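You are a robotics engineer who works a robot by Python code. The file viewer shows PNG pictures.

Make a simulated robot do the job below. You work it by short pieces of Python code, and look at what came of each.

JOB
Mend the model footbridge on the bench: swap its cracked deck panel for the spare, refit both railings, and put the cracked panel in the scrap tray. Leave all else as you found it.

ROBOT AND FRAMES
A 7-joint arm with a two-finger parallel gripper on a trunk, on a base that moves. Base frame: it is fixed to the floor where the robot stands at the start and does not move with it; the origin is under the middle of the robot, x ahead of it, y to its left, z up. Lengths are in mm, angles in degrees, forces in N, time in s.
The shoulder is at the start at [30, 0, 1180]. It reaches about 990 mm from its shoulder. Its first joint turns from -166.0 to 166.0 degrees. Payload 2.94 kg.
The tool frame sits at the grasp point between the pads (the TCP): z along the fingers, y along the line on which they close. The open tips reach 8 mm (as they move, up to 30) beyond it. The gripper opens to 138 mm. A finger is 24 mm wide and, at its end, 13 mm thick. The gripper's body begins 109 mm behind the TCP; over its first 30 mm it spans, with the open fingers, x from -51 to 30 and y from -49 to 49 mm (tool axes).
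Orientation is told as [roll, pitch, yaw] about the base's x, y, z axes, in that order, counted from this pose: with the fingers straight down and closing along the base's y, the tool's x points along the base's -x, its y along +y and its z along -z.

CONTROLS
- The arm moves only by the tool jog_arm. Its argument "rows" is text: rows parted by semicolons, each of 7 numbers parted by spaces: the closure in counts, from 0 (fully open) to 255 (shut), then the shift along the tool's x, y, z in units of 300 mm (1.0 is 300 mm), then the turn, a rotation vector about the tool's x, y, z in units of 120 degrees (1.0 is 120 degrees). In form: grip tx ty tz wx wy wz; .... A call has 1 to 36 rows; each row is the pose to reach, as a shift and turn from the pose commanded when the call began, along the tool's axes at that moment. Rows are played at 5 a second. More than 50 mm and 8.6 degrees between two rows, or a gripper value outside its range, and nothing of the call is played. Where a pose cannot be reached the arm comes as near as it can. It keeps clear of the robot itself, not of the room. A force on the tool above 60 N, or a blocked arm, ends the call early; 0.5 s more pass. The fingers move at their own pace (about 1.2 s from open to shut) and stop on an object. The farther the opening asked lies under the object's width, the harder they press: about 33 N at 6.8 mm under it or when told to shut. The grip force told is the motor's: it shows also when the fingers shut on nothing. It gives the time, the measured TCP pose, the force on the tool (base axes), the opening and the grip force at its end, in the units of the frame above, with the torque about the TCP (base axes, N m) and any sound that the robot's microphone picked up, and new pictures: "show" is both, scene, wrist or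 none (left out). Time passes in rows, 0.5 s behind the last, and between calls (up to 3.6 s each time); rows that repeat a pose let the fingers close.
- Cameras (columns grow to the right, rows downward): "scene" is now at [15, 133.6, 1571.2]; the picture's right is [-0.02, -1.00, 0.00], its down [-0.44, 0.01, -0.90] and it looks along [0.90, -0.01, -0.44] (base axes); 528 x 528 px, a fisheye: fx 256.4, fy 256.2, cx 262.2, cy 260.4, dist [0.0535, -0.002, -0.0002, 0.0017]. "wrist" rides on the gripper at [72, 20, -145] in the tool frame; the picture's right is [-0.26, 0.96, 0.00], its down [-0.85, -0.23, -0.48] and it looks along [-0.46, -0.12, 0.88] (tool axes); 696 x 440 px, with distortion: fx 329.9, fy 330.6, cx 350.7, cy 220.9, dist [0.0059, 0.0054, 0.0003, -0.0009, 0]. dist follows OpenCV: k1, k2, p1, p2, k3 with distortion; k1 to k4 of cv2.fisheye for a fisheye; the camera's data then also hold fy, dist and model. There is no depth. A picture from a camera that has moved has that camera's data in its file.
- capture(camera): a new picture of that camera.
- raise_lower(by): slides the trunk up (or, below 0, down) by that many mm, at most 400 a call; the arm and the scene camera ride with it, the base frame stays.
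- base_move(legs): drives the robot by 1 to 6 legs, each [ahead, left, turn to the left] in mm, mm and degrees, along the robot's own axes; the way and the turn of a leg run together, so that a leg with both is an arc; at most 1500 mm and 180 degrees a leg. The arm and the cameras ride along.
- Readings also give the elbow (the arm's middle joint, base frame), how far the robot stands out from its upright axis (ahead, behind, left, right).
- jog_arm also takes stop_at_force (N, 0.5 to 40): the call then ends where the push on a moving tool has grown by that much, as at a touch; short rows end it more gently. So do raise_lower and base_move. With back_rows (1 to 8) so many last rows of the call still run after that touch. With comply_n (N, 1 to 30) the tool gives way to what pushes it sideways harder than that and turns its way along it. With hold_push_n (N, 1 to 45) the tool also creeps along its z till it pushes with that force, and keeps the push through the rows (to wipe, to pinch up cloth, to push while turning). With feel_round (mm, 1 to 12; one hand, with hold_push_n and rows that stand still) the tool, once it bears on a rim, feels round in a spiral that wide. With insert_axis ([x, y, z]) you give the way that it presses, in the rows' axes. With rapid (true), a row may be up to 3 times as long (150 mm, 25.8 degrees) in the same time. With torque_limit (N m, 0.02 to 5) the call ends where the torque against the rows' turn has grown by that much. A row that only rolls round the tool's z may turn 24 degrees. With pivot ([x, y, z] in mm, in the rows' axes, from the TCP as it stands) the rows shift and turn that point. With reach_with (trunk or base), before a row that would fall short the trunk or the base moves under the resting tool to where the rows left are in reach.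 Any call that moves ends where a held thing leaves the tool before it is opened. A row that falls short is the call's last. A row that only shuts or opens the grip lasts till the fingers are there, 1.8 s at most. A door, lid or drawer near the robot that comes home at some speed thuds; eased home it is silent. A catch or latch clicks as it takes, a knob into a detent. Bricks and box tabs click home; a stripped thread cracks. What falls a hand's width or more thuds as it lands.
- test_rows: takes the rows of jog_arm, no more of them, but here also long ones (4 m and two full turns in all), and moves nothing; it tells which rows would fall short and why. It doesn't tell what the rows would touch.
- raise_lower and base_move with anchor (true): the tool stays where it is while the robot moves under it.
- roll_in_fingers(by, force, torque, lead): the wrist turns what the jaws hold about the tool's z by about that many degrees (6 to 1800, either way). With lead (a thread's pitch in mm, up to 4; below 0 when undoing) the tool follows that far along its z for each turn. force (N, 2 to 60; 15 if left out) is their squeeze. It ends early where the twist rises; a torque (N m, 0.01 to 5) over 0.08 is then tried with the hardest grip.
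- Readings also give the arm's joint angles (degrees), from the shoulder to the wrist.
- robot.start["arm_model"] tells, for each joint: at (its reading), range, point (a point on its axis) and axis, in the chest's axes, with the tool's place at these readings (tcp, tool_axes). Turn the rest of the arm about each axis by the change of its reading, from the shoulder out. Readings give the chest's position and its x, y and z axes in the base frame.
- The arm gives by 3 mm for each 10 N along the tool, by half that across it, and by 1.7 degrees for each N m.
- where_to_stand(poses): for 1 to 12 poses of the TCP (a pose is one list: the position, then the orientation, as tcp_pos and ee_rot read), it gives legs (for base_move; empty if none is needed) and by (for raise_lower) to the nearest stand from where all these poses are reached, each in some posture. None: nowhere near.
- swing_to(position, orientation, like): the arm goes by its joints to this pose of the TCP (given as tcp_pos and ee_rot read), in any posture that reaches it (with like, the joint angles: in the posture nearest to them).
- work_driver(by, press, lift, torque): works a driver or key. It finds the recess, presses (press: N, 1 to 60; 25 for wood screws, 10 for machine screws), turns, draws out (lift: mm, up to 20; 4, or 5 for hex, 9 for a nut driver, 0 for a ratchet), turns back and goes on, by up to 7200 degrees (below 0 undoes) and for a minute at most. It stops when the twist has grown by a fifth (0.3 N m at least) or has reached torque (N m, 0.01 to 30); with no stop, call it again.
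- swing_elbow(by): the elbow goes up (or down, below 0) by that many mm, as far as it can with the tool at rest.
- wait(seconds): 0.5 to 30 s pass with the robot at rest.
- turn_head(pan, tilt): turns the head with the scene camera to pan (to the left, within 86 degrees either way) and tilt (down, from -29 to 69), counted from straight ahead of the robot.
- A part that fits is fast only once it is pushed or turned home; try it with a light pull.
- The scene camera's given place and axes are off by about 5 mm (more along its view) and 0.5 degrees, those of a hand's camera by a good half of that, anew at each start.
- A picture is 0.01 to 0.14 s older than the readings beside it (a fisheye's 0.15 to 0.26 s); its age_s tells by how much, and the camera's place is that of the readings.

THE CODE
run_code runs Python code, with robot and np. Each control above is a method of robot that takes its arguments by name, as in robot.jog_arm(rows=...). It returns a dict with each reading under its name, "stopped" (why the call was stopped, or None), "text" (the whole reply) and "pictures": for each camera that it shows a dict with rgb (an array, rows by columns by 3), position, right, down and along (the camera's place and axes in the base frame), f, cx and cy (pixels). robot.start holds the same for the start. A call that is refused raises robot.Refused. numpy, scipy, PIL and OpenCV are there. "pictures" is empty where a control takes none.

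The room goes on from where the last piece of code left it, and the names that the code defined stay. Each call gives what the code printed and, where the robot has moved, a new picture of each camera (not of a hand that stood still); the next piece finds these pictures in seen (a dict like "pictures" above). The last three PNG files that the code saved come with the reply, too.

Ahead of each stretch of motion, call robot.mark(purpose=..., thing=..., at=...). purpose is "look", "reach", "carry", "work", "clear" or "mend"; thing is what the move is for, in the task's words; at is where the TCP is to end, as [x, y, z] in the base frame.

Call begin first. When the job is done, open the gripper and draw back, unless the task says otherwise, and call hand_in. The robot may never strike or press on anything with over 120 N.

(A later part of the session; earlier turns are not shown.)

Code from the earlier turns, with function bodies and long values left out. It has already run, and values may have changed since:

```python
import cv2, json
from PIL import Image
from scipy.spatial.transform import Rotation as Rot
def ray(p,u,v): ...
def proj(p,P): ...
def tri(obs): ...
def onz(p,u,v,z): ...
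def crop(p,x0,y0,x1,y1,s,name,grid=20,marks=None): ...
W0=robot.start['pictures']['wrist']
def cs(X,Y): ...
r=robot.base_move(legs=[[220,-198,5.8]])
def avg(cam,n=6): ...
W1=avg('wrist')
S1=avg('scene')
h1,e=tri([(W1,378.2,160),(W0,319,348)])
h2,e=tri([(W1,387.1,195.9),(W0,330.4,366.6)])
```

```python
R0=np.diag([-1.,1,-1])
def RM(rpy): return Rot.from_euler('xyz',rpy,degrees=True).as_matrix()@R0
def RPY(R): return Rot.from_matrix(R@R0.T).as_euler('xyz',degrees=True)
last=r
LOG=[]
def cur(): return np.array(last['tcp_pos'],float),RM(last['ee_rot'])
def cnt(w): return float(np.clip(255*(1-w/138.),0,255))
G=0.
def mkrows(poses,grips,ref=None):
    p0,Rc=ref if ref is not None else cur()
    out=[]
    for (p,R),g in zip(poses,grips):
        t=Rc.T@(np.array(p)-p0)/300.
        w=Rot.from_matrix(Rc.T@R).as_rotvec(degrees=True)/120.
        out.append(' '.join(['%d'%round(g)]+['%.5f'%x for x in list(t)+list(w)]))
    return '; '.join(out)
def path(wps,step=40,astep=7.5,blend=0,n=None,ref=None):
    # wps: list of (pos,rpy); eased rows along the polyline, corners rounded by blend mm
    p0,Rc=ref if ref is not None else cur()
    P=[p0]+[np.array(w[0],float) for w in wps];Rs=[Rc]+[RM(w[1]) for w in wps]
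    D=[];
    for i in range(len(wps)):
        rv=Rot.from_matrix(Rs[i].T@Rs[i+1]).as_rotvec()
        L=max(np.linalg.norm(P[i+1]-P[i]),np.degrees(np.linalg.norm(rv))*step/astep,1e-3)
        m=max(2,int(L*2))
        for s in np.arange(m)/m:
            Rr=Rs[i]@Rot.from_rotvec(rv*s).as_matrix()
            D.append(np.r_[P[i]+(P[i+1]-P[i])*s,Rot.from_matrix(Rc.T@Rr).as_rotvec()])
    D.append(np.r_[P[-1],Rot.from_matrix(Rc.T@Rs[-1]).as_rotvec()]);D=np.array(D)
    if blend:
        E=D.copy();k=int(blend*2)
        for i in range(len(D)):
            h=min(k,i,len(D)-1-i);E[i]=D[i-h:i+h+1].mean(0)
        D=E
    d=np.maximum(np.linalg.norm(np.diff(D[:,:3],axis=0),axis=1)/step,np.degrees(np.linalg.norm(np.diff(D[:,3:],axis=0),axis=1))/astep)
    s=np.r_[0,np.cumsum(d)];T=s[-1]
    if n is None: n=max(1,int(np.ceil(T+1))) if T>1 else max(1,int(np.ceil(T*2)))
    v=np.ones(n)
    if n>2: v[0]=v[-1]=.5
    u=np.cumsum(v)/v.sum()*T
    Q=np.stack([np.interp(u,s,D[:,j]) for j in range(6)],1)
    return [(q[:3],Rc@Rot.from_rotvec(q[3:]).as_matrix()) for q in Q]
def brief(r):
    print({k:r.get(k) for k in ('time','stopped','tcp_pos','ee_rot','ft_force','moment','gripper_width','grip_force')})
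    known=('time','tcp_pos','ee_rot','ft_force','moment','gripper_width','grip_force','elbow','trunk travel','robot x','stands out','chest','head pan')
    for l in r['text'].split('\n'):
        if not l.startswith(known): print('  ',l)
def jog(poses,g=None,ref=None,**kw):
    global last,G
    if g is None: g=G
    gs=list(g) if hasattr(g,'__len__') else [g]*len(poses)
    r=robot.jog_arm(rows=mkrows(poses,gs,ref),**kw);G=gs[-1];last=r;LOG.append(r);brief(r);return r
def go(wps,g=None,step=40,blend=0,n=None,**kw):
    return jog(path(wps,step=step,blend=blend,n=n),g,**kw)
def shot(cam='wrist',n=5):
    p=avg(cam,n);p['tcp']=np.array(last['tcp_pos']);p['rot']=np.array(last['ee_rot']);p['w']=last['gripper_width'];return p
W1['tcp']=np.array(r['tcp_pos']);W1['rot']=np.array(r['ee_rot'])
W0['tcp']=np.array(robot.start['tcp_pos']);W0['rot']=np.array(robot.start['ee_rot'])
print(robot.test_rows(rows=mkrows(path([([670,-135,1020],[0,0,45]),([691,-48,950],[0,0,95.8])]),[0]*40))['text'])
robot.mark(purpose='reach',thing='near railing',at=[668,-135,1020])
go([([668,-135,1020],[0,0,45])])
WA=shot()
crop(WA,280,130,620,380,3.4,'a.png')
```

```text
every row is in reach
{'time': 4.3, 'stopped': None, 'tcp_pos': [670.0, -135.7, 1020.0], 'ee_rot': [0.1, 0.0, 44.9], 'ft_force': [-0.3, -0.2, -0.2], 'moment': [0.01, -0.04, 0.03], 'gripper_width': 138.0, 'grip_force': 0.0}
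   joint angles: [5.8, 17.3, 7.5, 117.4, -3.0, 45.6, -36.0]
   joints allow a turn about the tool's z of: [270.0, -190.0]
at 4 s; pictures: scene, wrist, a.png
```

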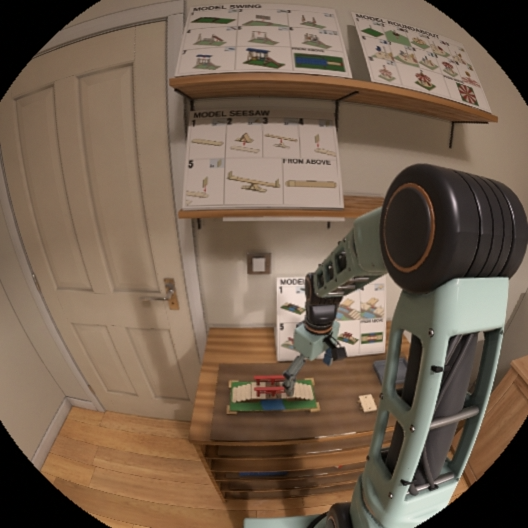

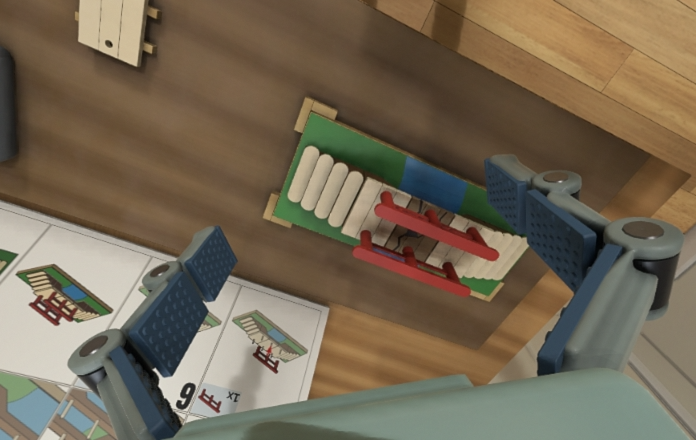

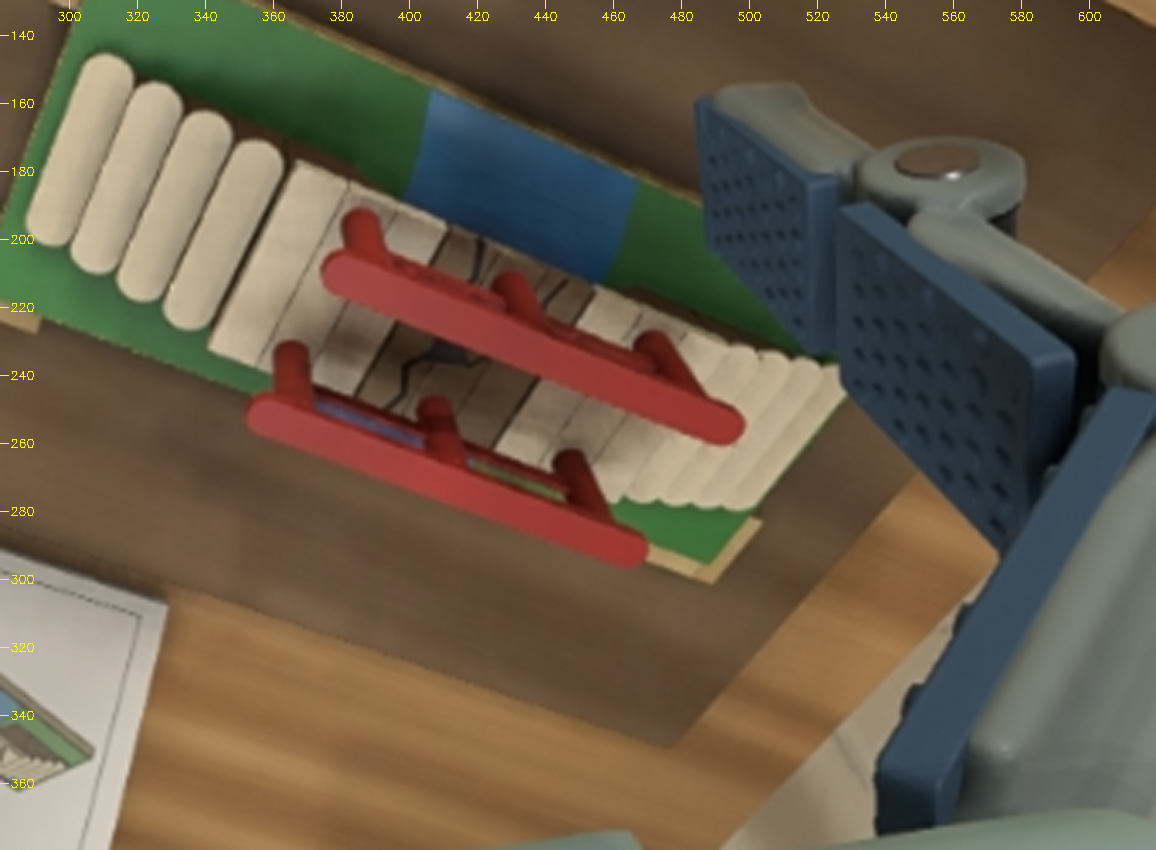

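```python
crop(WA,335,165,510,305,7,'a.png',grid=10)
crop(WA,60,0,180,80,8,'b.png',grid=10)
crop(WA,0,330,280,440,4,'c.png',grid=0)
```

```text
at 4 s; pictures: a.png, b.png, c.png
```

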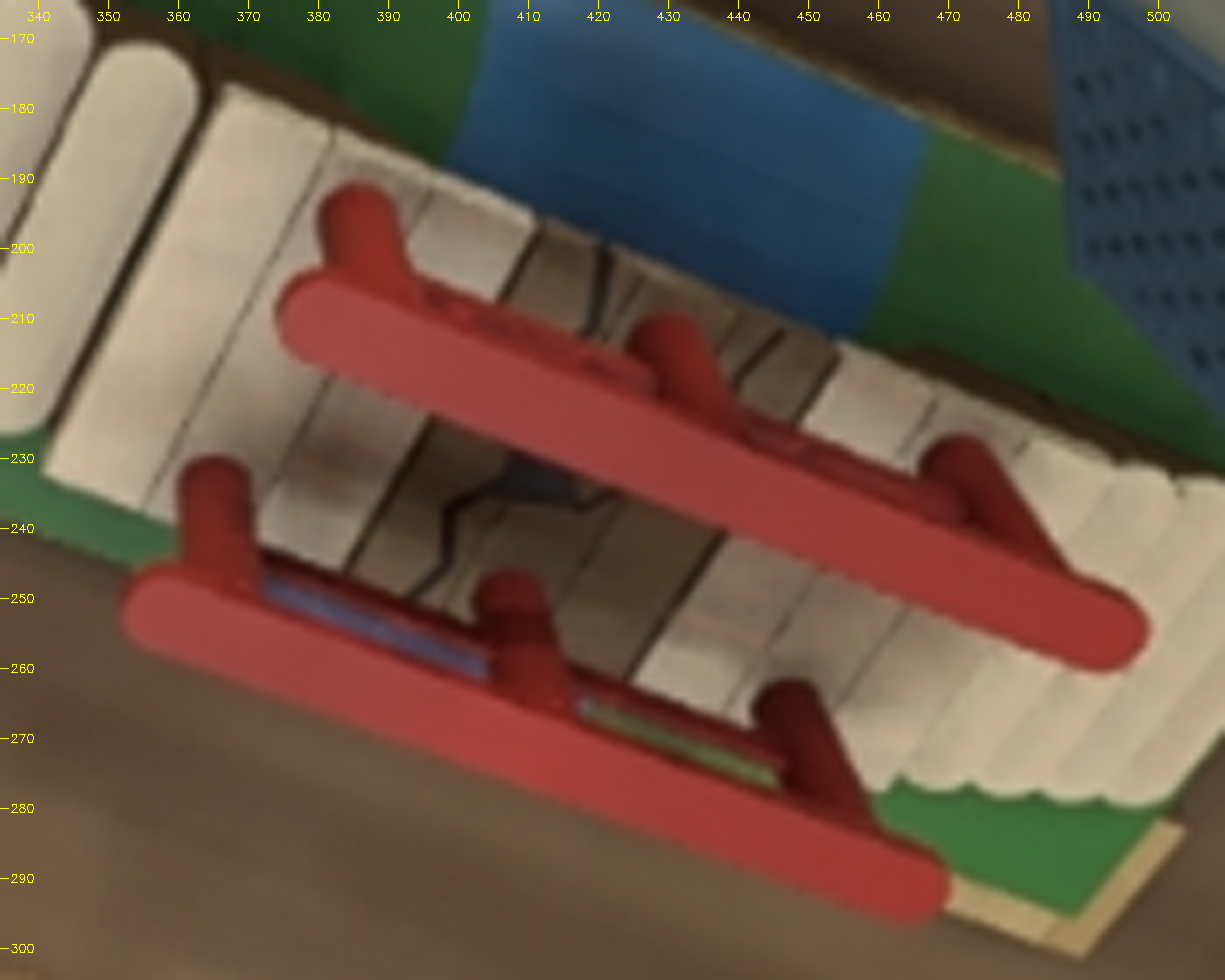

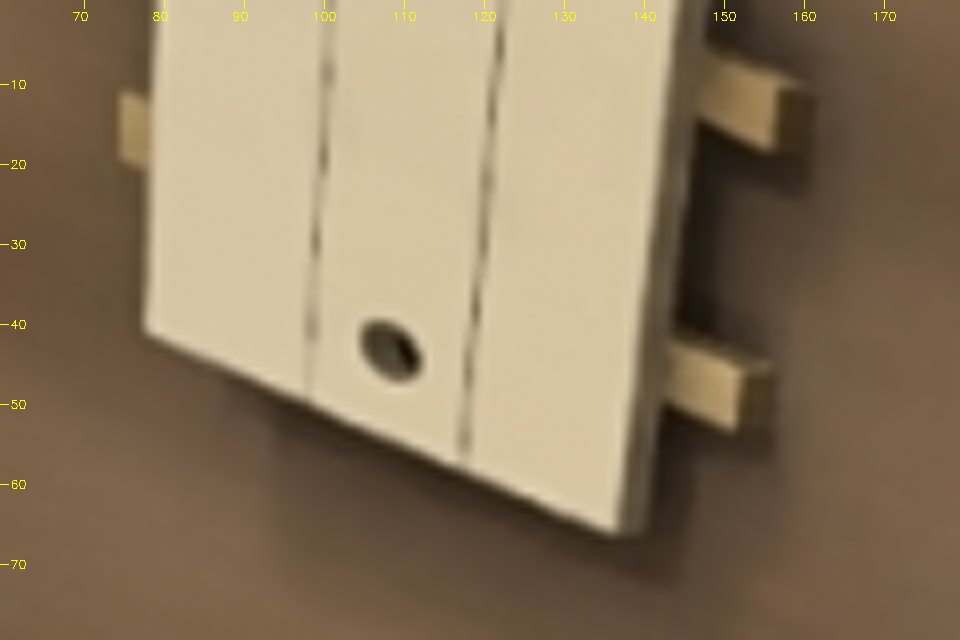

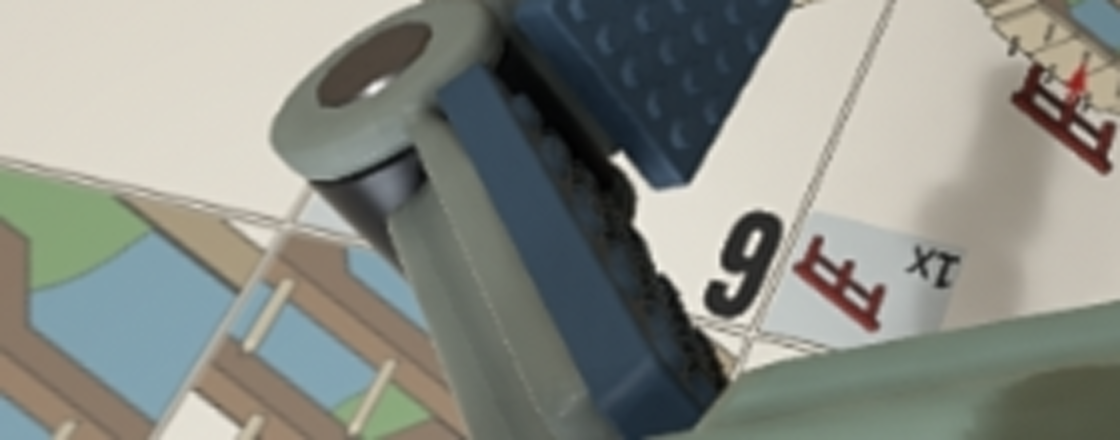

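```python
print('spare hole far',tri([(W1,387.1,195.9),(WA,108.3,43.2)]))
print('spare corners',tri([(W1,370,207),(WA,77.6,41)]),tri([(W1,407.8,197.5),(WA,136.3,66.3)]))
print('deck corners',tri([(W1,625,159),(WA,366.3,177.7)]),tri([(W1,676,146.5),(WA,411,196)]),tri([(W1,620,211),(WA,340.7,232)]))
print('base',tri([(W1,539,142),(WA,311.5,112)]))
print('rail end centre near',tri([(W1,673,176),(WA,380.5,210.5)]))
for z in (936,938,940):
    a=onz(WA,380.5,210.5,z);b=onz(WA,492.5,255,z);c=onz(WA,358,252.3,z);d=onz(WA,464.3,291.3,z)
    print(z,a,b,(a+b)/2,np.linalg.norm(a-b),np.degrees(np.arctan2(*(b-a)[[1,0]])),'|',(c+d)/2,np.linalg.norm(c-d),np.degrees(np.arctan2(*(d-c)[[1,0]])))
for z in (898,):
    for uv in [(385.5,196),(429.5,214.5),(471,232),(365.3,234.5),(407.3,250.7),(447.3,266.3)]: print(onz(WA,*uv,z))
```

```text
spare hole far (array([ 703.6 , -337.17,  867.  ]), [1.87, 1.87])
spare corners (array([ 714.01, -357.95,  867.08]), [1.82, 1.82]) (array([ 709.5 , -314.58,  866.92]), [1.85, 1.85])
deck corners (array([ 690.62, -107.95,  894.8 ]), [2.27, 2.27]) (array([685.76, -64.19, 894.98]), [2.5, 2.5]) (array([ 749.75, -100.26,  893.81]), [1.68, 1.68])
base (array([ 671.11, -174.46,  863.72]), [1.96, 1.96])
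rail end centre near (array([697.82, -91.84, 929.94]), [1.98, 1.98])
936 [693.45 -93.57 936.  ] [682.07  10.5  936.  ] [687.76 -41.53 936.  ] 104.69289596791798 96.23637048237596 | [730.19 -37.11 936.  ] 104.57844860561845 96.14119124225066
938 [692.68 -94.25 938.  ] [681.41   8.92 938.  ] [687.04 -42.66 938.  ] 103.78331390042955 96.23637048237596 | [729.1  -38.28 938.  ] 103.66986086795016 96.14119124225066
940 [691.91 -94.92 940.  ] [680.74   7.34 940.  ] [686.33 -43.79 940.  ] 102.87373183294112 96.23637048237596 | [728.02 -39.44 940.  ] 102.7612731302819 96.14119124225064
[693.65 -84.52 898.  ]
[689.23 -39.56 898.  ]
[684.86   5.43 898.  ]
[736.57 -79.68 898.  ]
[731.99 -34.8  898.  ]
[727.55  10.47 898.  ]
at 4 s; pictures: none, as the robot has not moved
```

```python
robot.mark(purpose='reach',thing='near railing',at=[689,-40,992])
ps=path([([689,-40,992],[0,0,96.2])])
print(len(ps))
jog(ps,cnt(28))
WB=shot()
crop(WB,200,60,560,400,3,'a.png')
```

```text
8
{'time': 6.3, 'stopped': None, 'tcp_pos': [688.5, -38.3, 993.2], 'ee_rot': [0.2, 0.1, 96.2], 'ft_force': [0.2, 0.4, -0.2], 'moment': [0.0, 0.01, -0.02], 'gripper_width': 28.4, 'grip_force': 0.1}
   joint angles: [2.9, 25.9, 19.1, 111.1, -11.7, 45.0, -67.8]
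   joints allow a turn about the tool's z of: [300.0, -140.0]
at 6 s; pictures: scene, wrist, a.png
```

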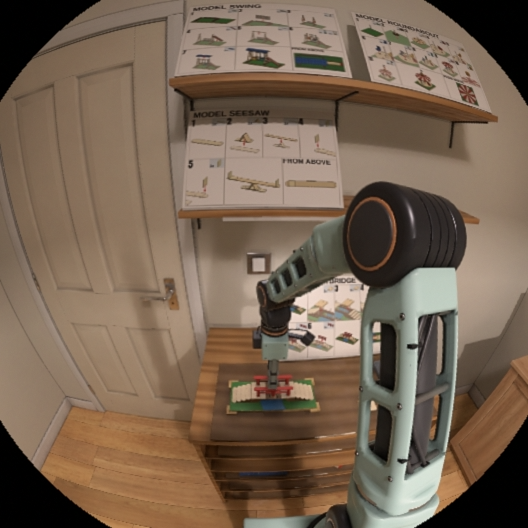

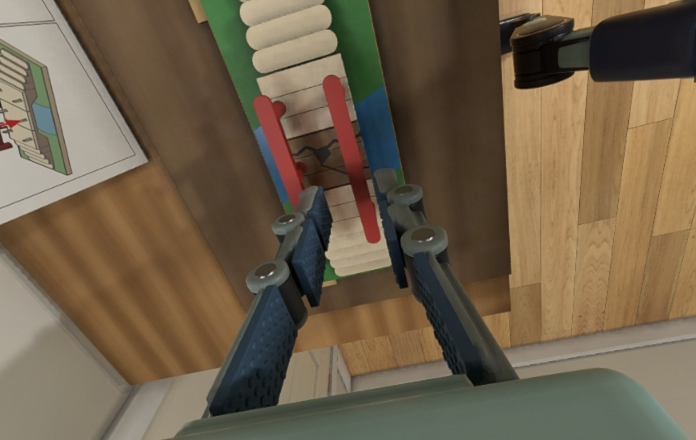

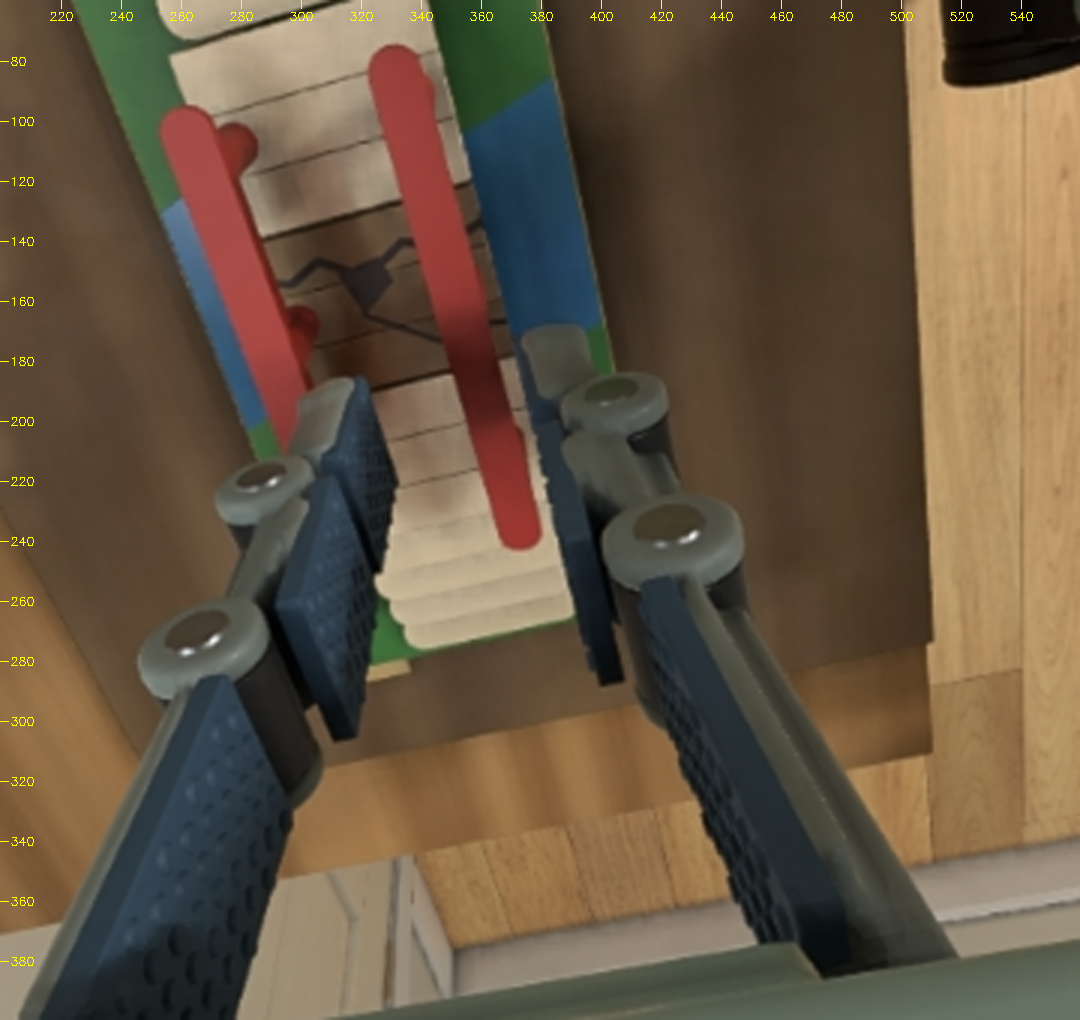

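```python
crop(WB,240,40,400,190,7,'a.png',grid=10)
crop(WB,280,160,430,310,7,'b.png',grid=10)
a=WA['rgb'][210:320,170:260];b=WA['rgb'][140:250,470:560]
crop(WA,170,215,250,310,9,'c1.png',grid=10);crop(WA,475,145,555,240,9,'c2.png',grid=10)
Image.fromarray(np.hstack([np.array(Image.open('c1.png')),np.array(Image.open('c2.png'))])).save('c.png')
for W in (W0,W1,WA,WB):
    R=RM(W['rot']);print(R.T@(W['position']-W['tcp']),R.T@W['right']*100,R.T@W['down']*100,R.T@W['along']*100)
```

```text
[  73.37   19.52 -144.97] [-26.51  96.42  -0.28] [-84.81 -23.45 -47.5 ] [-45.87 -12.36  87.99]
[  70.91   19.73 -146.23] [-26.29  96.47  -0.09] [-84.81 -23.16 -47.65] [-45.99 -12.44  87.92]
[  71.17   20.64 -146.16] [-26.08  96.54  -0.07] [-84.89 -22.97 -47.6 ] [-45.98 -12.36  87.95]
[  73.05   22.1  -145.5 ] [-26.39  96.45   0.03] [-84.81 -23.19 -47.64] [-45.94 -12.6   87.93]
at 6 s; pictures: c1.png, c2.png, c.png
```

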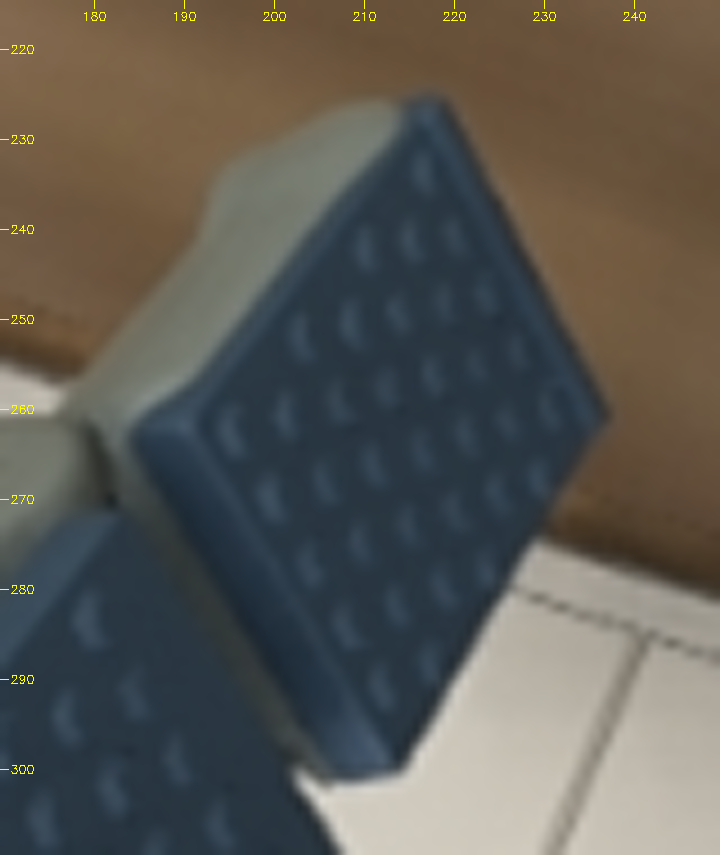

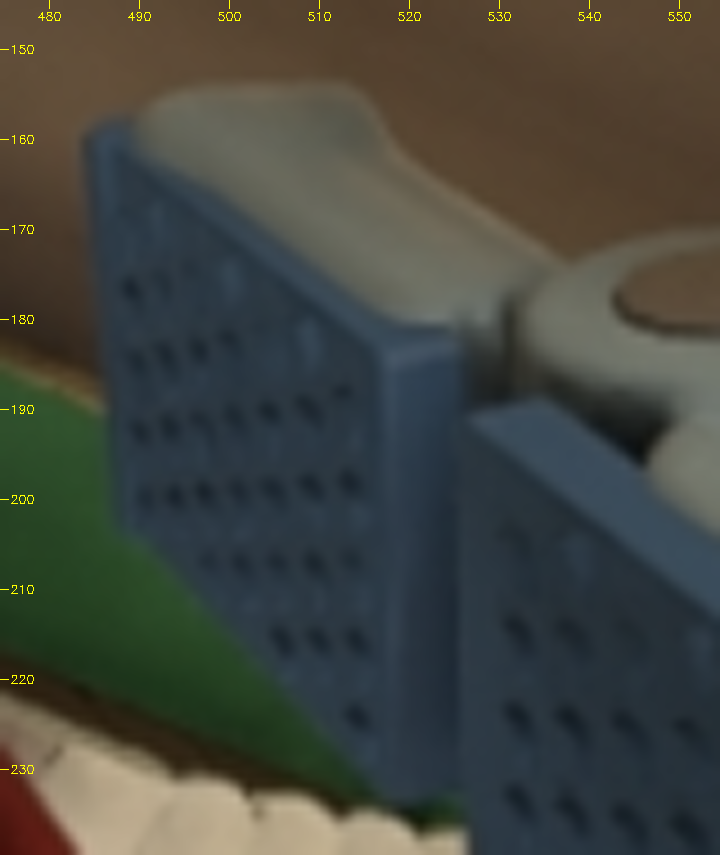

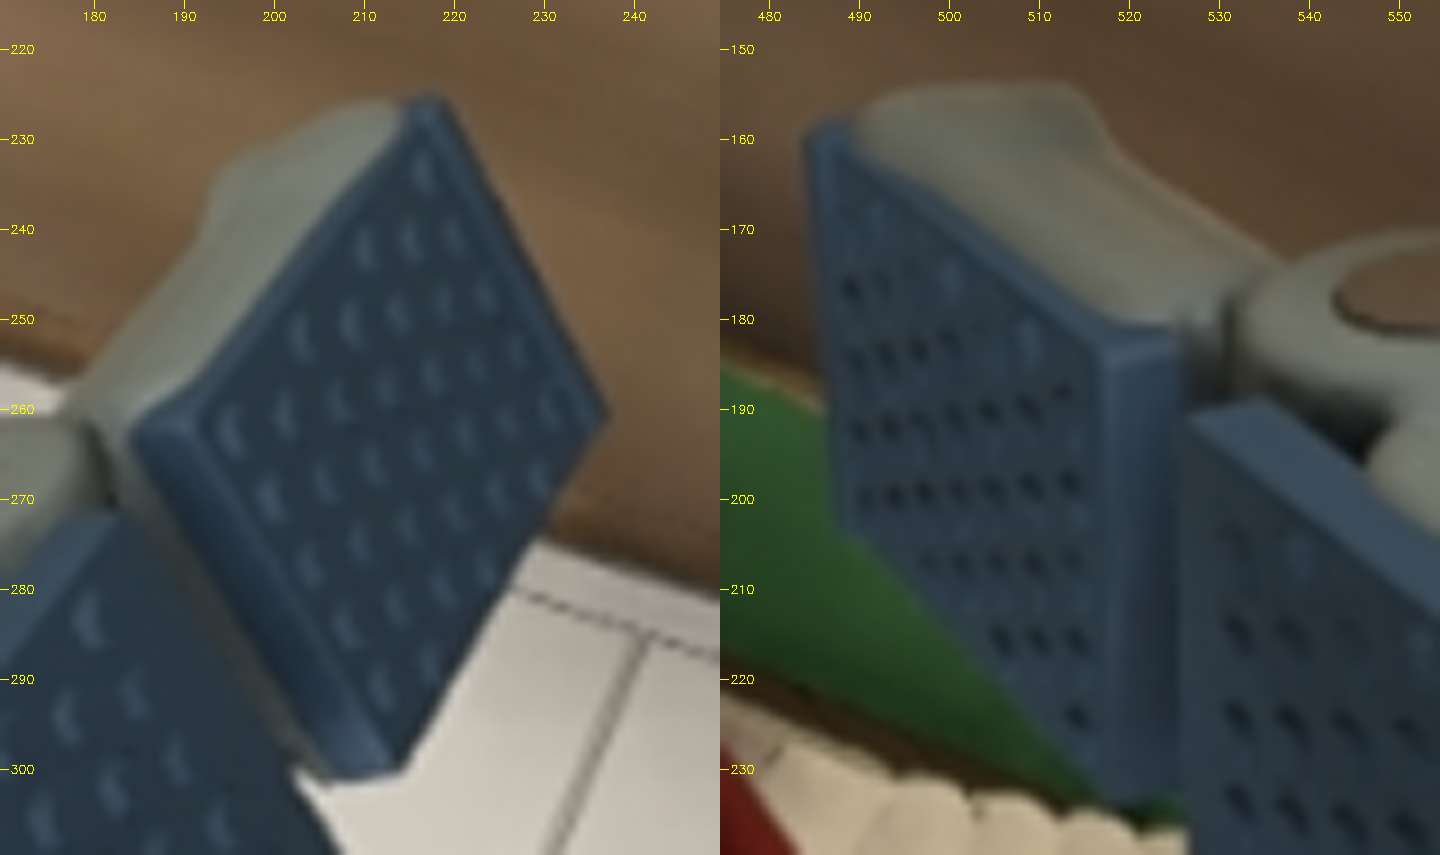

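View /workdir/runs/start0/a.png

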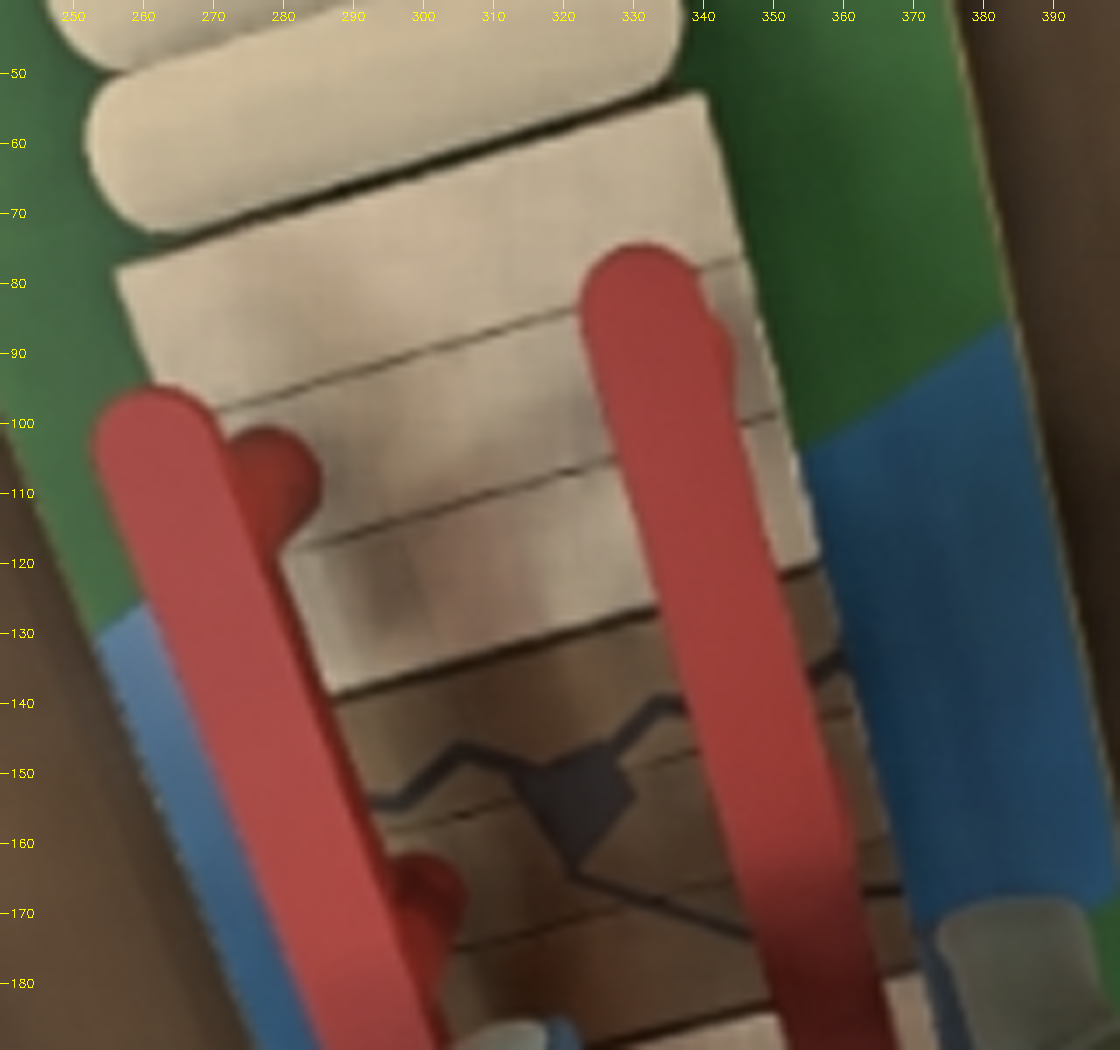

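View /workdir/runs/start0/b.png

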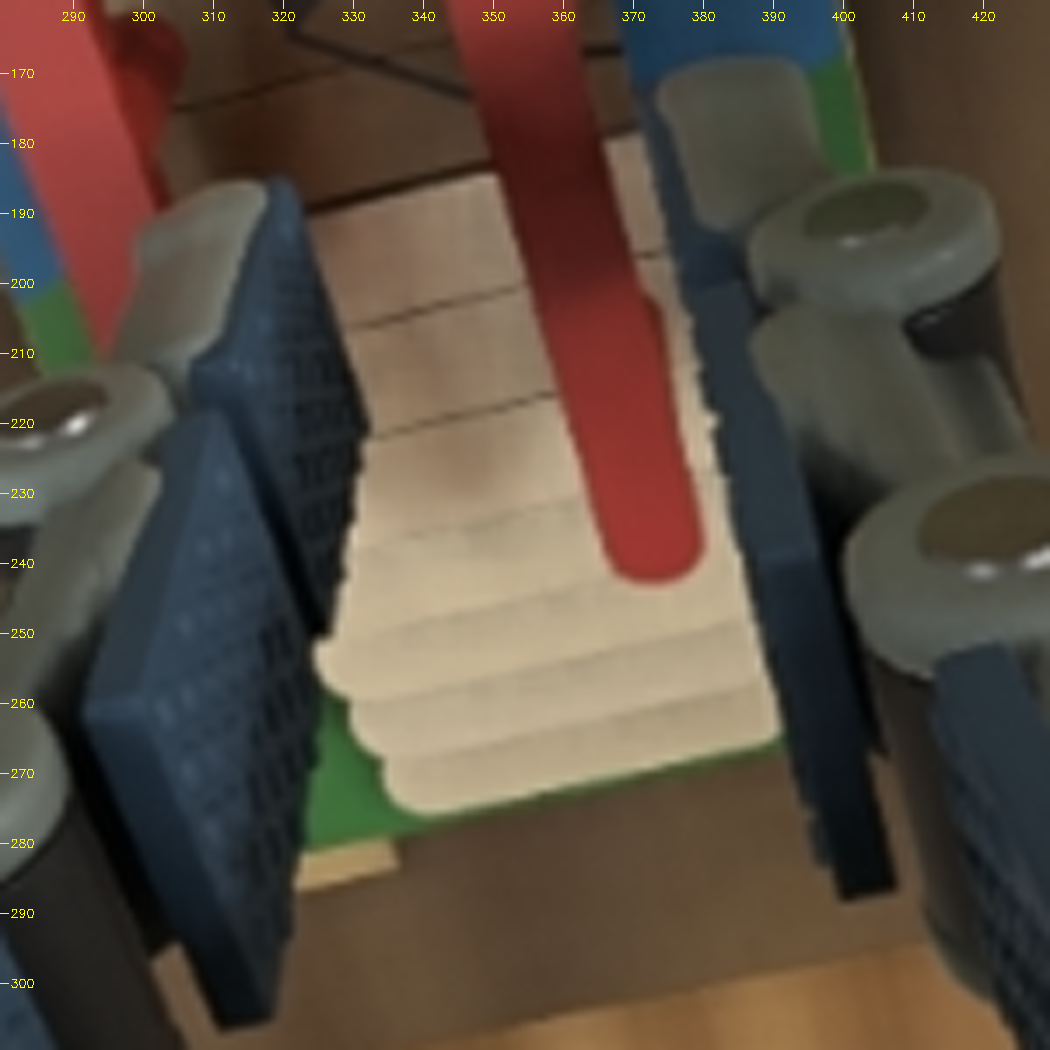

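```python
from scipy.optimize import least_squares
KW=np.array([[329.9,0,350.7],[0,330.6,220.9],[0,0,1.]]);DW=np.array(W1['dist'],float)
def camR(p):
    M=np.stack([p['right'],p['down'],p['along']],1);U,_,Vt=np.linalg.svd(M);return U@Vt
Mn=Rot.from_matrix([RM(W['rot']).T@camR(W) for W in (W0,W1,WA,WB)]).mean().as_matrix()
tn=np.array([72,20,-145.])
def pc(C):
    C=np.atleast_2d(C);x=C[:,0]/C[:,2];y=C[:,1]/C[:,2];r2=x*x+y*y;k1,k2,p1,p2,k3=DW
    f=1+k1*r2+k2*r2*r2
    return np.stack([KW[0,0]*(x*f+2*p1*x*y+p2*(r2+2*x*x))+KW[0,2],KW[1,1]*(y*f+p1*(r2+2*y*y)+2*p2*x*y)+KW[1,2]],1)
def toolpose(W):
    Ra=RM(W['rot']);Rb=camR(W)@Mn.T;R=Rot.from_matrix([Ra,Rb]).mean().as_matrix()
    return (W['tcp']+W['position']-Rb@tn)/2,R
views=dict(W0=W0,W1=W1,WA=WA,WB=WB)
OBS=dict(
 D1=dict(W1=(625,159),WA=(366.3,177.7),WB=(340.3,52.8),W0=(491,346)),
 D2=dict(W1=(676,146.5),WA=(411,196),WB=(357,119),W0=(523.5,339)),
 D3=dict(W1=(620,211),WA=(340.7,232),WB=(255.7,78),W0=(499,375.3)),
 D4=dict(WA=(454.8,213.3),WB=(371,178.5)),
 c1=dict(WA=(398.5,237.5),WB=(305.3,146.8),W1=(680.3,184)),c2=dict(WA=(398,245),WB=(296,154.3),W1=(682.8,189.3)),c3=dict(WA=(418,237),WB=(321.7,164.5)),
 nr=dict(W1=(673.5,176),WA=(380.5,210.5),WB=(331,83)),nl=dict(WA=(492.5,255),WB=(372.8,237.3)),fr=dict(WA=(358,252.3),WB=(261.6,103)),
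 wat1=dict(W1=(639.5,117),WA=(405.3,156.3),WB=(383.5,85.5)),
 sh=dict(WA=(329,307.5),WB=(148,162)),
 h2=dict(W1=(387.1,195.9),WA=(108.3,43.2),W0=(330.4,366.6)),h1=dict(W1=(378.2,160),W0=(319,348)),
 s3=dict(W1=(370,207),WA=(77.6,41),W0=(319.8,373.3)),s4=dict(W1=(407.8,197.5),WA=(136.3,66.3),W0=(345.8,366.3)),
 b1=dict(W1=(539,142),WA=(311.5,112),W0=(434,329.5)))
# pad corners: (sx,sy,w,which) pixel
PADS=[((1,-1,138,0),(218.5,225)),((-1,-1,138,0),(237.3,260.5)),((1,-1,138,1),(190.5,260.5)),((-1,-1,138,1),(214,300.5)),
      ((1,1,138,0),(483.7,159.3)),((-1,1,138,0),(487.5,203)),((1,1,138,1),(517,182.5)),((-1,1,138,1),(517,233.5)),
      ((1,-1,28.4,0),(320.7,185)),((-1,-1,28.4,0),(332.3,220.5)),((1,1,28.4,0),(371.5,172.5))]
def BA(views,OBS,PADS,verbose=True):
    vn=list(views);pn=list(OBS);TP={k:toolpose(views[k]) for k in vn}
    X0=[tri([(views[k],*uv) for k,uv in OBS[n].items()])[0] for n in pn]
    ws=sorted({p[0][2] for p in PADS})
    x0=np.r_[np.zeros(6),np.zeros(6*len(vn)),np.ravel(X0),11,25,0,[8 if w>130 else 29 for w in ws]]
    def un(x):
        t=tn+x[:3];M=Mn@Rot.from_rotvec(x[3:6],degrees=True).as_matrix()
        V={k:(TP[k][0]+x[6+6*i:9+6*i],Rot.from_rotvec(x[9+6*i:12+6*i],degrees=True).as_matrix()@TP[k][1]) for i,k in enumerate(vn)}
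        o=6+6*len(vn);X=dict(zip(pn,x[o:o+3*len(pn)].reshape(-1,3)));return t,M,V,X,x[o+3*len(pn):]
    def res(x,rep=False):
        t,M,V,X,f=un(x);r=list(x[:3]/2.5)+list(x[3:6]/.3)
        for i,k in enumerate(vn):
            s=4 if k=='W0' else 1
            r+=list(x[6+6*i:9+6*i]/(.7*s))+list(x[9+6*i:12+6*i]/(.08*s))
        for n in pn:
            for k,uv in OBS[n].items():
                p,R=V[k];e=pc(M.T@(R.T@(X[n]-p)-t))[0]-uv;r+=list(e/.5)
                if rep and np.abs(e).max()>.8: print(n,k,e)
        for (sx,sy,w,h),uv in PADS:
            P=np.array([sx*f[0],sy*(w/2+f[2]),f[3+ws.index(w)]-h*f[1]]);e=pc(M.T@(P-t))[0]-uv;r+=list(e/1.)
            if rep: print('pad',e)
        r+=[(f[3+ws.index(138)]-8)/1.,f[2]/1.]
        return np.array(r)
    s=least_squares(res,x0,loss='soft_l1');res(s.x,verbose)
    t,M,V,X,f=un(s.x)
    if verbose:
        print('mount',t,s.x[3:6],'pads',f,ws)
        for k in vn: print(k,V[k][0],RPY(V[k][1]),'read',views[k]['tcp'])
        for n in pn: print(n,X[n])
    return t,M,V,X
tm,Mm,V,X=BA(views,OBS,PADS)
```

```text
D1 W1 [-0.1  -1.09]
D2 W1 [ 0.01 -0.81]
D2 W0 [ 0.82 -0.07]
pad [-0.59 -0.29]
pad [-0.89 -0.19]
pad [0.77 0.3 ]
pad [1.06 0.15]
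pad [ 0.99 -1.16]
pad [ 0.63 -1.63]
pad [-1.57  1.13]
pad [0.27 0.5 ]
pad [-0.24  0.05]
pad [-0.    0.18]
pad [-0.91 -0.22]
mount [  74.04   19.26 -144.99] [ 0.52  0.23 -0.17] pads [11.7  32.97  0.27 28.23  8.  ] [28.4, 138]
W0 [ 372.55 -218.52 1059.59] [-0.03 -0.01 -0.11] read [ 373.2 -217.9 1058.4]
W1 [ 622.56 -364.81 1058.99] [-0.11 -0.02  5.52] read [ 622.1 -364.9 1058.3]
WA [ 670.21 -135.42 1020.96] [ 0.11 -0.01 44.96] read [ 670.  -135.7 1020. ]
WB [687.6  -38.78 992.88] [ 0.15  0.1  96.2 ] read [688.5 -38.3 993.2]
D1 [ 682.96 -111.57  899.15]
D2 [678.11 -69.42 900.41]
D3 [ 740.16 -105.37  900.72]
D4 [673.8  -21.46 893.49]
c1 [717.78 -56.03 902.04]
c2 [725.28 -51.36 901.32]
c3 [708.52 -40.92 901.81]
nr [689.53 -97.75 936.83]
nl [678.53   7.24 934.84]
fr [730.72 -93.49 938.04]
wat1 [655.16 -84.89 871.5 ]
sh [870.56 -50.61 847.18]
h2 [ 696.92 -336.63  871.74]
h1 [ 654.94 -341.17  872.13]
s3 [ 707.22 -356.93  871.65]
s4 [ 702.61 -314.43  871.65]
b1 [ 664.19 -177.26  870.  ]
at 6 s; pictures: none, as the robot has not moved
```

```python
from scipy.ndimage import map_coordinates
def cam_of(p,R,t=None,M=None):
    t=tm if t is None else t;M=Mm if M is None else M
    return p+R@t,R@M
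def pj(cam,P): return pc((np.atleast_2d(P)-cam[0])@cam[1])
def unp(cam,u,v):
    n=cv2.undistortPoints(np.array([[[u,v]]],float),KW,DW)[0,0];d=cam[1]@np.r_[n,1];return cam[0],d/np.linalg.norm(d)
def upz(cam,u,v,z):
    o,d=unp(cam,u,v);return o+d*(z-o[2])/d[2]
def red(im):
    f=im.astype(float)+4;return (f[...,0]-f[...,1])/(f[...,0]+f[...,1])
def findedge(F,uv,nrm,rng=3,sign=0):
    s=np.arange(-rng-1,rng+1.01,.25)
    pts=uv[:,None,:]+s[None,:,None]*nrm[:,None,:]
    pr=np.stack([map_coordinates(F[...,c],[pts[...,1],pts[...,0]],order=1,mode='nearest') for c in range(F.shape[2])],-1) if F.ndim==3 else map_coordinates(F,[pts[...,1],pts[...,0]],order=1,mode='nearest')[...,None]
    g=pr[:,4:]-pr[:,:-4];sg=s[2:-2]
    g=np.linalg.norm(g,axis=2) if sign==0 else np.maximum(sign*g[...,0],0)
    i=g.argmax(1);out=[];st=[]
    for k in range(len(uv)):
        a,b=max(0,i[k]-5),min(len(sg),i[k]+6);w=np.maximum(g[k,a:b]-.4*g[k,i[k]],0)
        out.append((w*sg[a:b]).sum()/max(w.sum(),1e-9));st.append(g[k,i[k]])
    return uv+np.array(out)[:,None]*nrm,np.array(st)
def stadium(hl,hw,n=24,m=9):
    # outline of a rail top, in (across, along); hl = centre of the end circles
    t=np.linspace(-1,1,n+2)[1:-1];a=np.linspace(0,np.pi,m)
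    P=np.vstack([np.c_[np.full(n,hw),t*hl],np.c_[hw*np.cos(a),hl+hw*np.sin(a)],np.c_[np.full(n,-hw),-t*hl],np.c_[-hw*np.cos(a),-hl-hw*np.sin(a)]])
    N=np.vstack([np.tile([1,0],(n,1)),np.c_[np.cos(a),np.sin(a)],np.tile([-1,0],(n,1)),np.c_[-np.cos(a),-np.sin(a)]])
    return P,N
def Rz(a): return Rot.from_euler('z',a,degrees=True).as_matrix()
CB=cam_of(*V['WB']);CA=cam_of(*V['WA'])
def fitrail(im,cam,c,yaw,hl=52.5,hw=5,keep=None,free_z=False):
    x=np.array([c[0],c[1],yaw,hl,hw],float);F=im.astype(float)
    for it in range(4):
        def mod(x):
            P,N=stadium(x[3],x[4]);R=Rz(x[2]);return np.c_[P,np.zeros(len(P))]@R.T+[x[0],x[1],c[2]],np.c_[N,np.zeros(len(P))]@R.T,P
        P,N,L=mod(x);uv=pj(cam,P);T=pj(cam,P+np.cross([0,0,1],N)*.1)-uv;nr=np.c_[T[:,1],-T[:,0]];nr/=np.linalg.norm(nr,axis=1)[:,None]
        E,st=findedge(F,uv,nr,3 if it<2 else 1.5);ok=st>12
        if keep is not None: ok&=keep(L)
        s=least_squares(lambda x:((pj(cam,mod(x)[0])-E)*nr).sum(1)[ok],x,loss='cauchy',f_scale=.3);x=s.x
    return x,np.median(np.abs(s.fun)),E[ok]
for z in (935,937,939):
    xb,e,E=fitrail(WB['rgb'],CB,[684,-45.3,z],6,keep=lambda L:(L[:,0]>0)|(np.abs(L[:,1])>50));print(z,'B',xb,e)
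    xa,e,E2=fitrail(WA['rgb'],CA,[684,-45.3,z],6,keep=lambda L:(L[:,0]>0)|(np.abs(L[:,1])>50));print(z,'A',xa,e)
crop(WB,300,60,420,260,5,'a.png',marks=E)
```

```text
935 B [684.01 -45.15   6.2   52.14   5.25] 0.07177151256315163
935 A [684.57 -44.8    6.17  52.45   5.31] 0.10080011581572842
937 B [683.94 -45.83   6.2   51.63   5.2 ] 0.07171665548662202
937 A [683.87 -45.93   6.17  51.98   5.28] 0.10558942564286874
939 B [683.87 -46.51   6.2   51.11   5.15] 0.07128115716860642
939 A [683.17 -47.05   6.16  51.52   5.23] 0.10400934983539804
at 6 s; pictures: a.png
```

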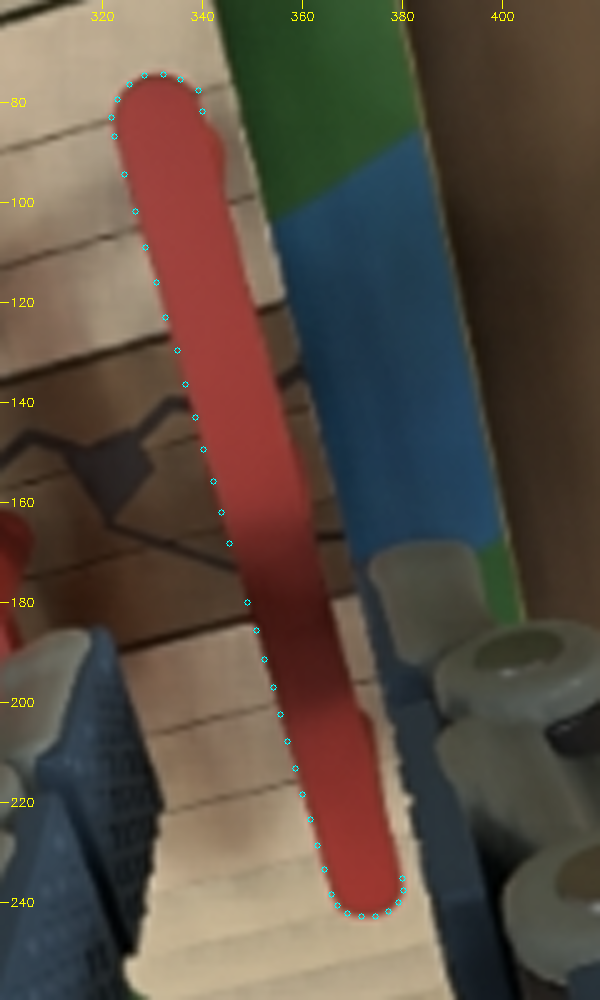

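```python
EST=(V['WB'][0].copy(),V['WB'][1].copy())
def cur(): return EST
def jog(poses,g=None,**kw):
    global last,G,EST
    if g is None: g=G
    gs=list(g) if hasattr(g,'__len__') else [g]*len(poses)
    r=robot.jog_arm(rows=mkrows(poses,gs),**kw);G=gs[-1];last=r;LOG.append(r);brief(r)
    if r['stopped']: EST=(np.array(r['tcp_pos'],float),poses[-1][1]);print('EST from reading')
    else: EST=(np.array(poses[-1][0],float),poses[-1][1])
    print('EST',EST[0],RPY(EST[1]),'read-EST',np.array(r['tcp_pos'])-EST[0])
    return r
def shot(cam='wrist',n=5):
    p=avg(cam,n);p['tcp']=np.array(last['tcp_pos']);p['rot']=np.array(last['ee_rot']);p['w']=last['gripper_width'];p['est']=(EST[0].copy(),EST[1].copy())
    if cam=='wrist': print('cam-derived tcp - EST',p['position']-camR(p)@Mn.T@tn-EST[0],RPY(camR(p)@Mn.T))
    return p
YAW=96.2
N0=np.array([683.9,-45.9,947.])
robot.mark(purpose='reach',thing='near railing',at=list(N0))
go([([N0[0],N0[1],972],[0,0,YAW]),(N0,[0,0,YAW])],step=18,blend=8)
WC=shot()
crop(WC,240,40,460,320,4,'a.png')
T=(np.zeros(3),np.eye(3))
xb,e,E=fitrail(WC['rgb'],cam_of(*EST),[683.9,-45.9,937],6.2,51.8,5.2,keep=lambda L:((L[:,0]>0)&(L[:,1]<-20))|(np.abs(L[:,1])>50));print(xb,e)
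```

```text
{'time': 7.5, 'stopped': None, 'tcp_pos': [684.9, -44.8, 946.2], 'ee_rot': [-0.3, 0.0, 96.3], 'ft_force': [-0.6, 0.2, 0.8], 'moment': [-0.05, 0.02, 0.02], 'gripper_width': 28.4, 'grip_force': 0.1}
   joint angles: [2.0, 30.4, 17.3, 113.8, -14.4, 37.5, -66.3]
   joints allow a turn about the tool's z of: [300.0, -140.0]
EST [683.9 -45.9 947. ] [ 0.   0.  96.2] read-EST [ 1.   1.1 -0.8]
cam-derived tcp - EST [-0.61 -0.06 -0.69] [-0.38  0.1  96.43]
[682.99 -45.34   5.88  52.11   5.39] 0.12707300716148606
at 8 s; pictures: scene, wrist, a.png
```

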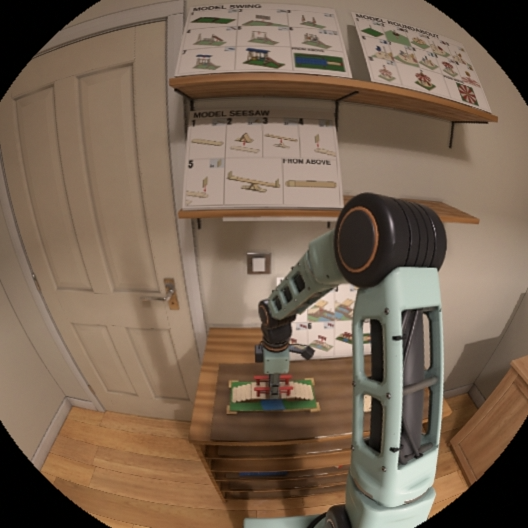

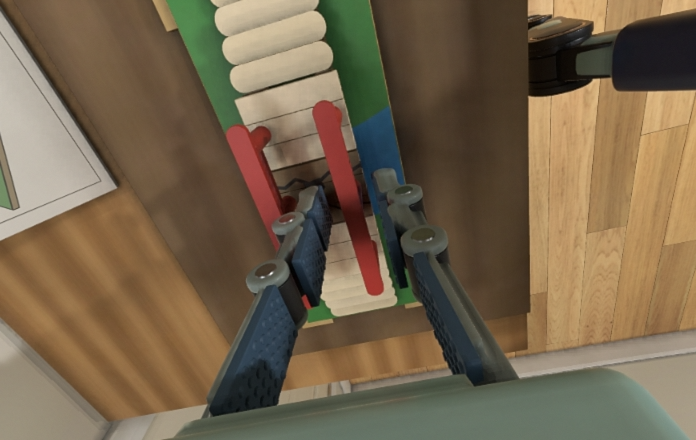

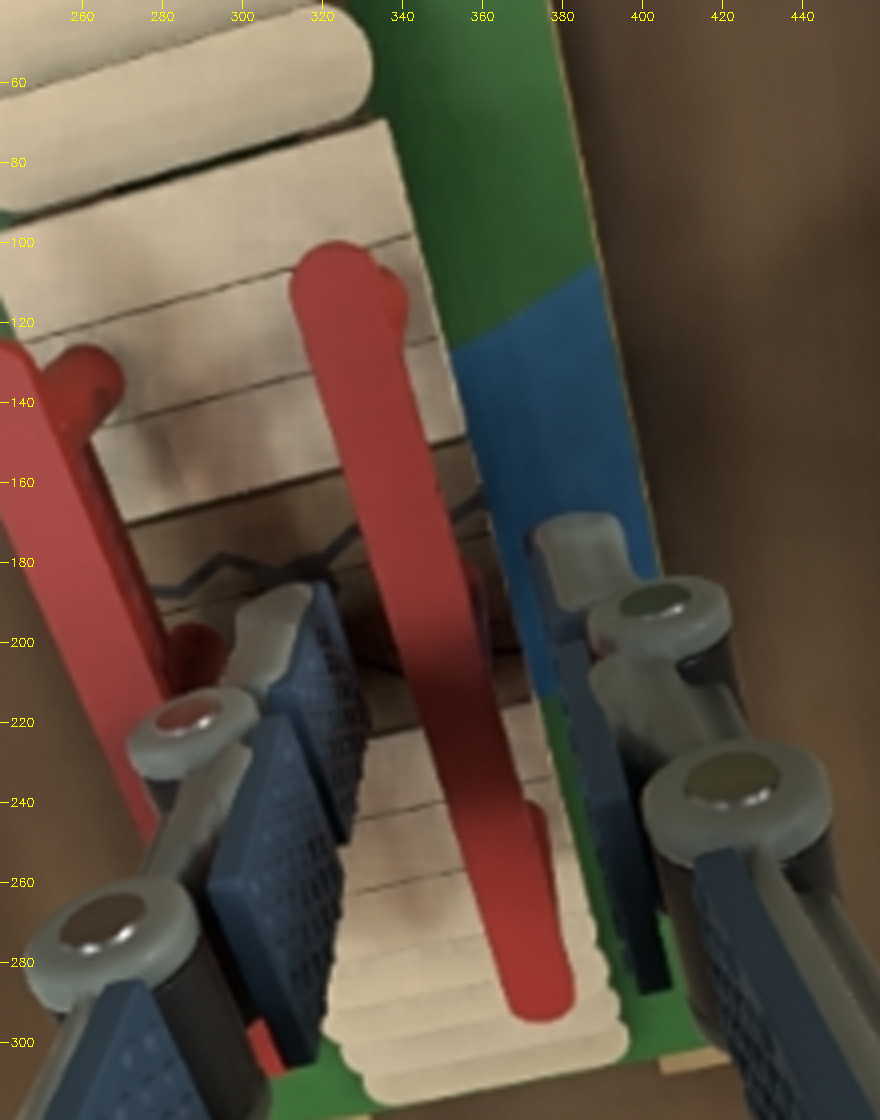

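```python
N0=np.array([683.1,-45.7,947.]);YN=95.95
p=(N0,RM([0.15,0,YN]))
jog([p,p,p,p],[cnt(22),cnt(14),255,255])
WD=shot()
crop(WD,240,40,460,320,4,'a.png')
```

```text
{'time': 8.7, 'stopped': None, 'tcp_pos': [684.7, -45.9, 946.7], 'ee_rot': [0.2, 0.1, 95.8], 'ft_force': [0.6, -0.3, -0.1], 'moment': [0.01, 0.01, 0.01], 'gripper_width': 9.5, 'grip_force': 32.6}
   mean force: [-0.19, -0.35, -0.03]
   joint angles: [2.1, 30.5, 17.3, 113.6, -14.1, 38.1, -66.2]
   joints allow a turn about the tool's z of: [300.0, -150.0]
EST [683.1 -45.7 947. ] [ 0.15  0.   95.95] read-EST [ 1.6 -0.2 -0.3]
cam-derived tcp - EST [0.08 0.69 0.13] [ 0.12  0.1  95.92]
at 9 s; pictures: scene, wrist, a.png
```

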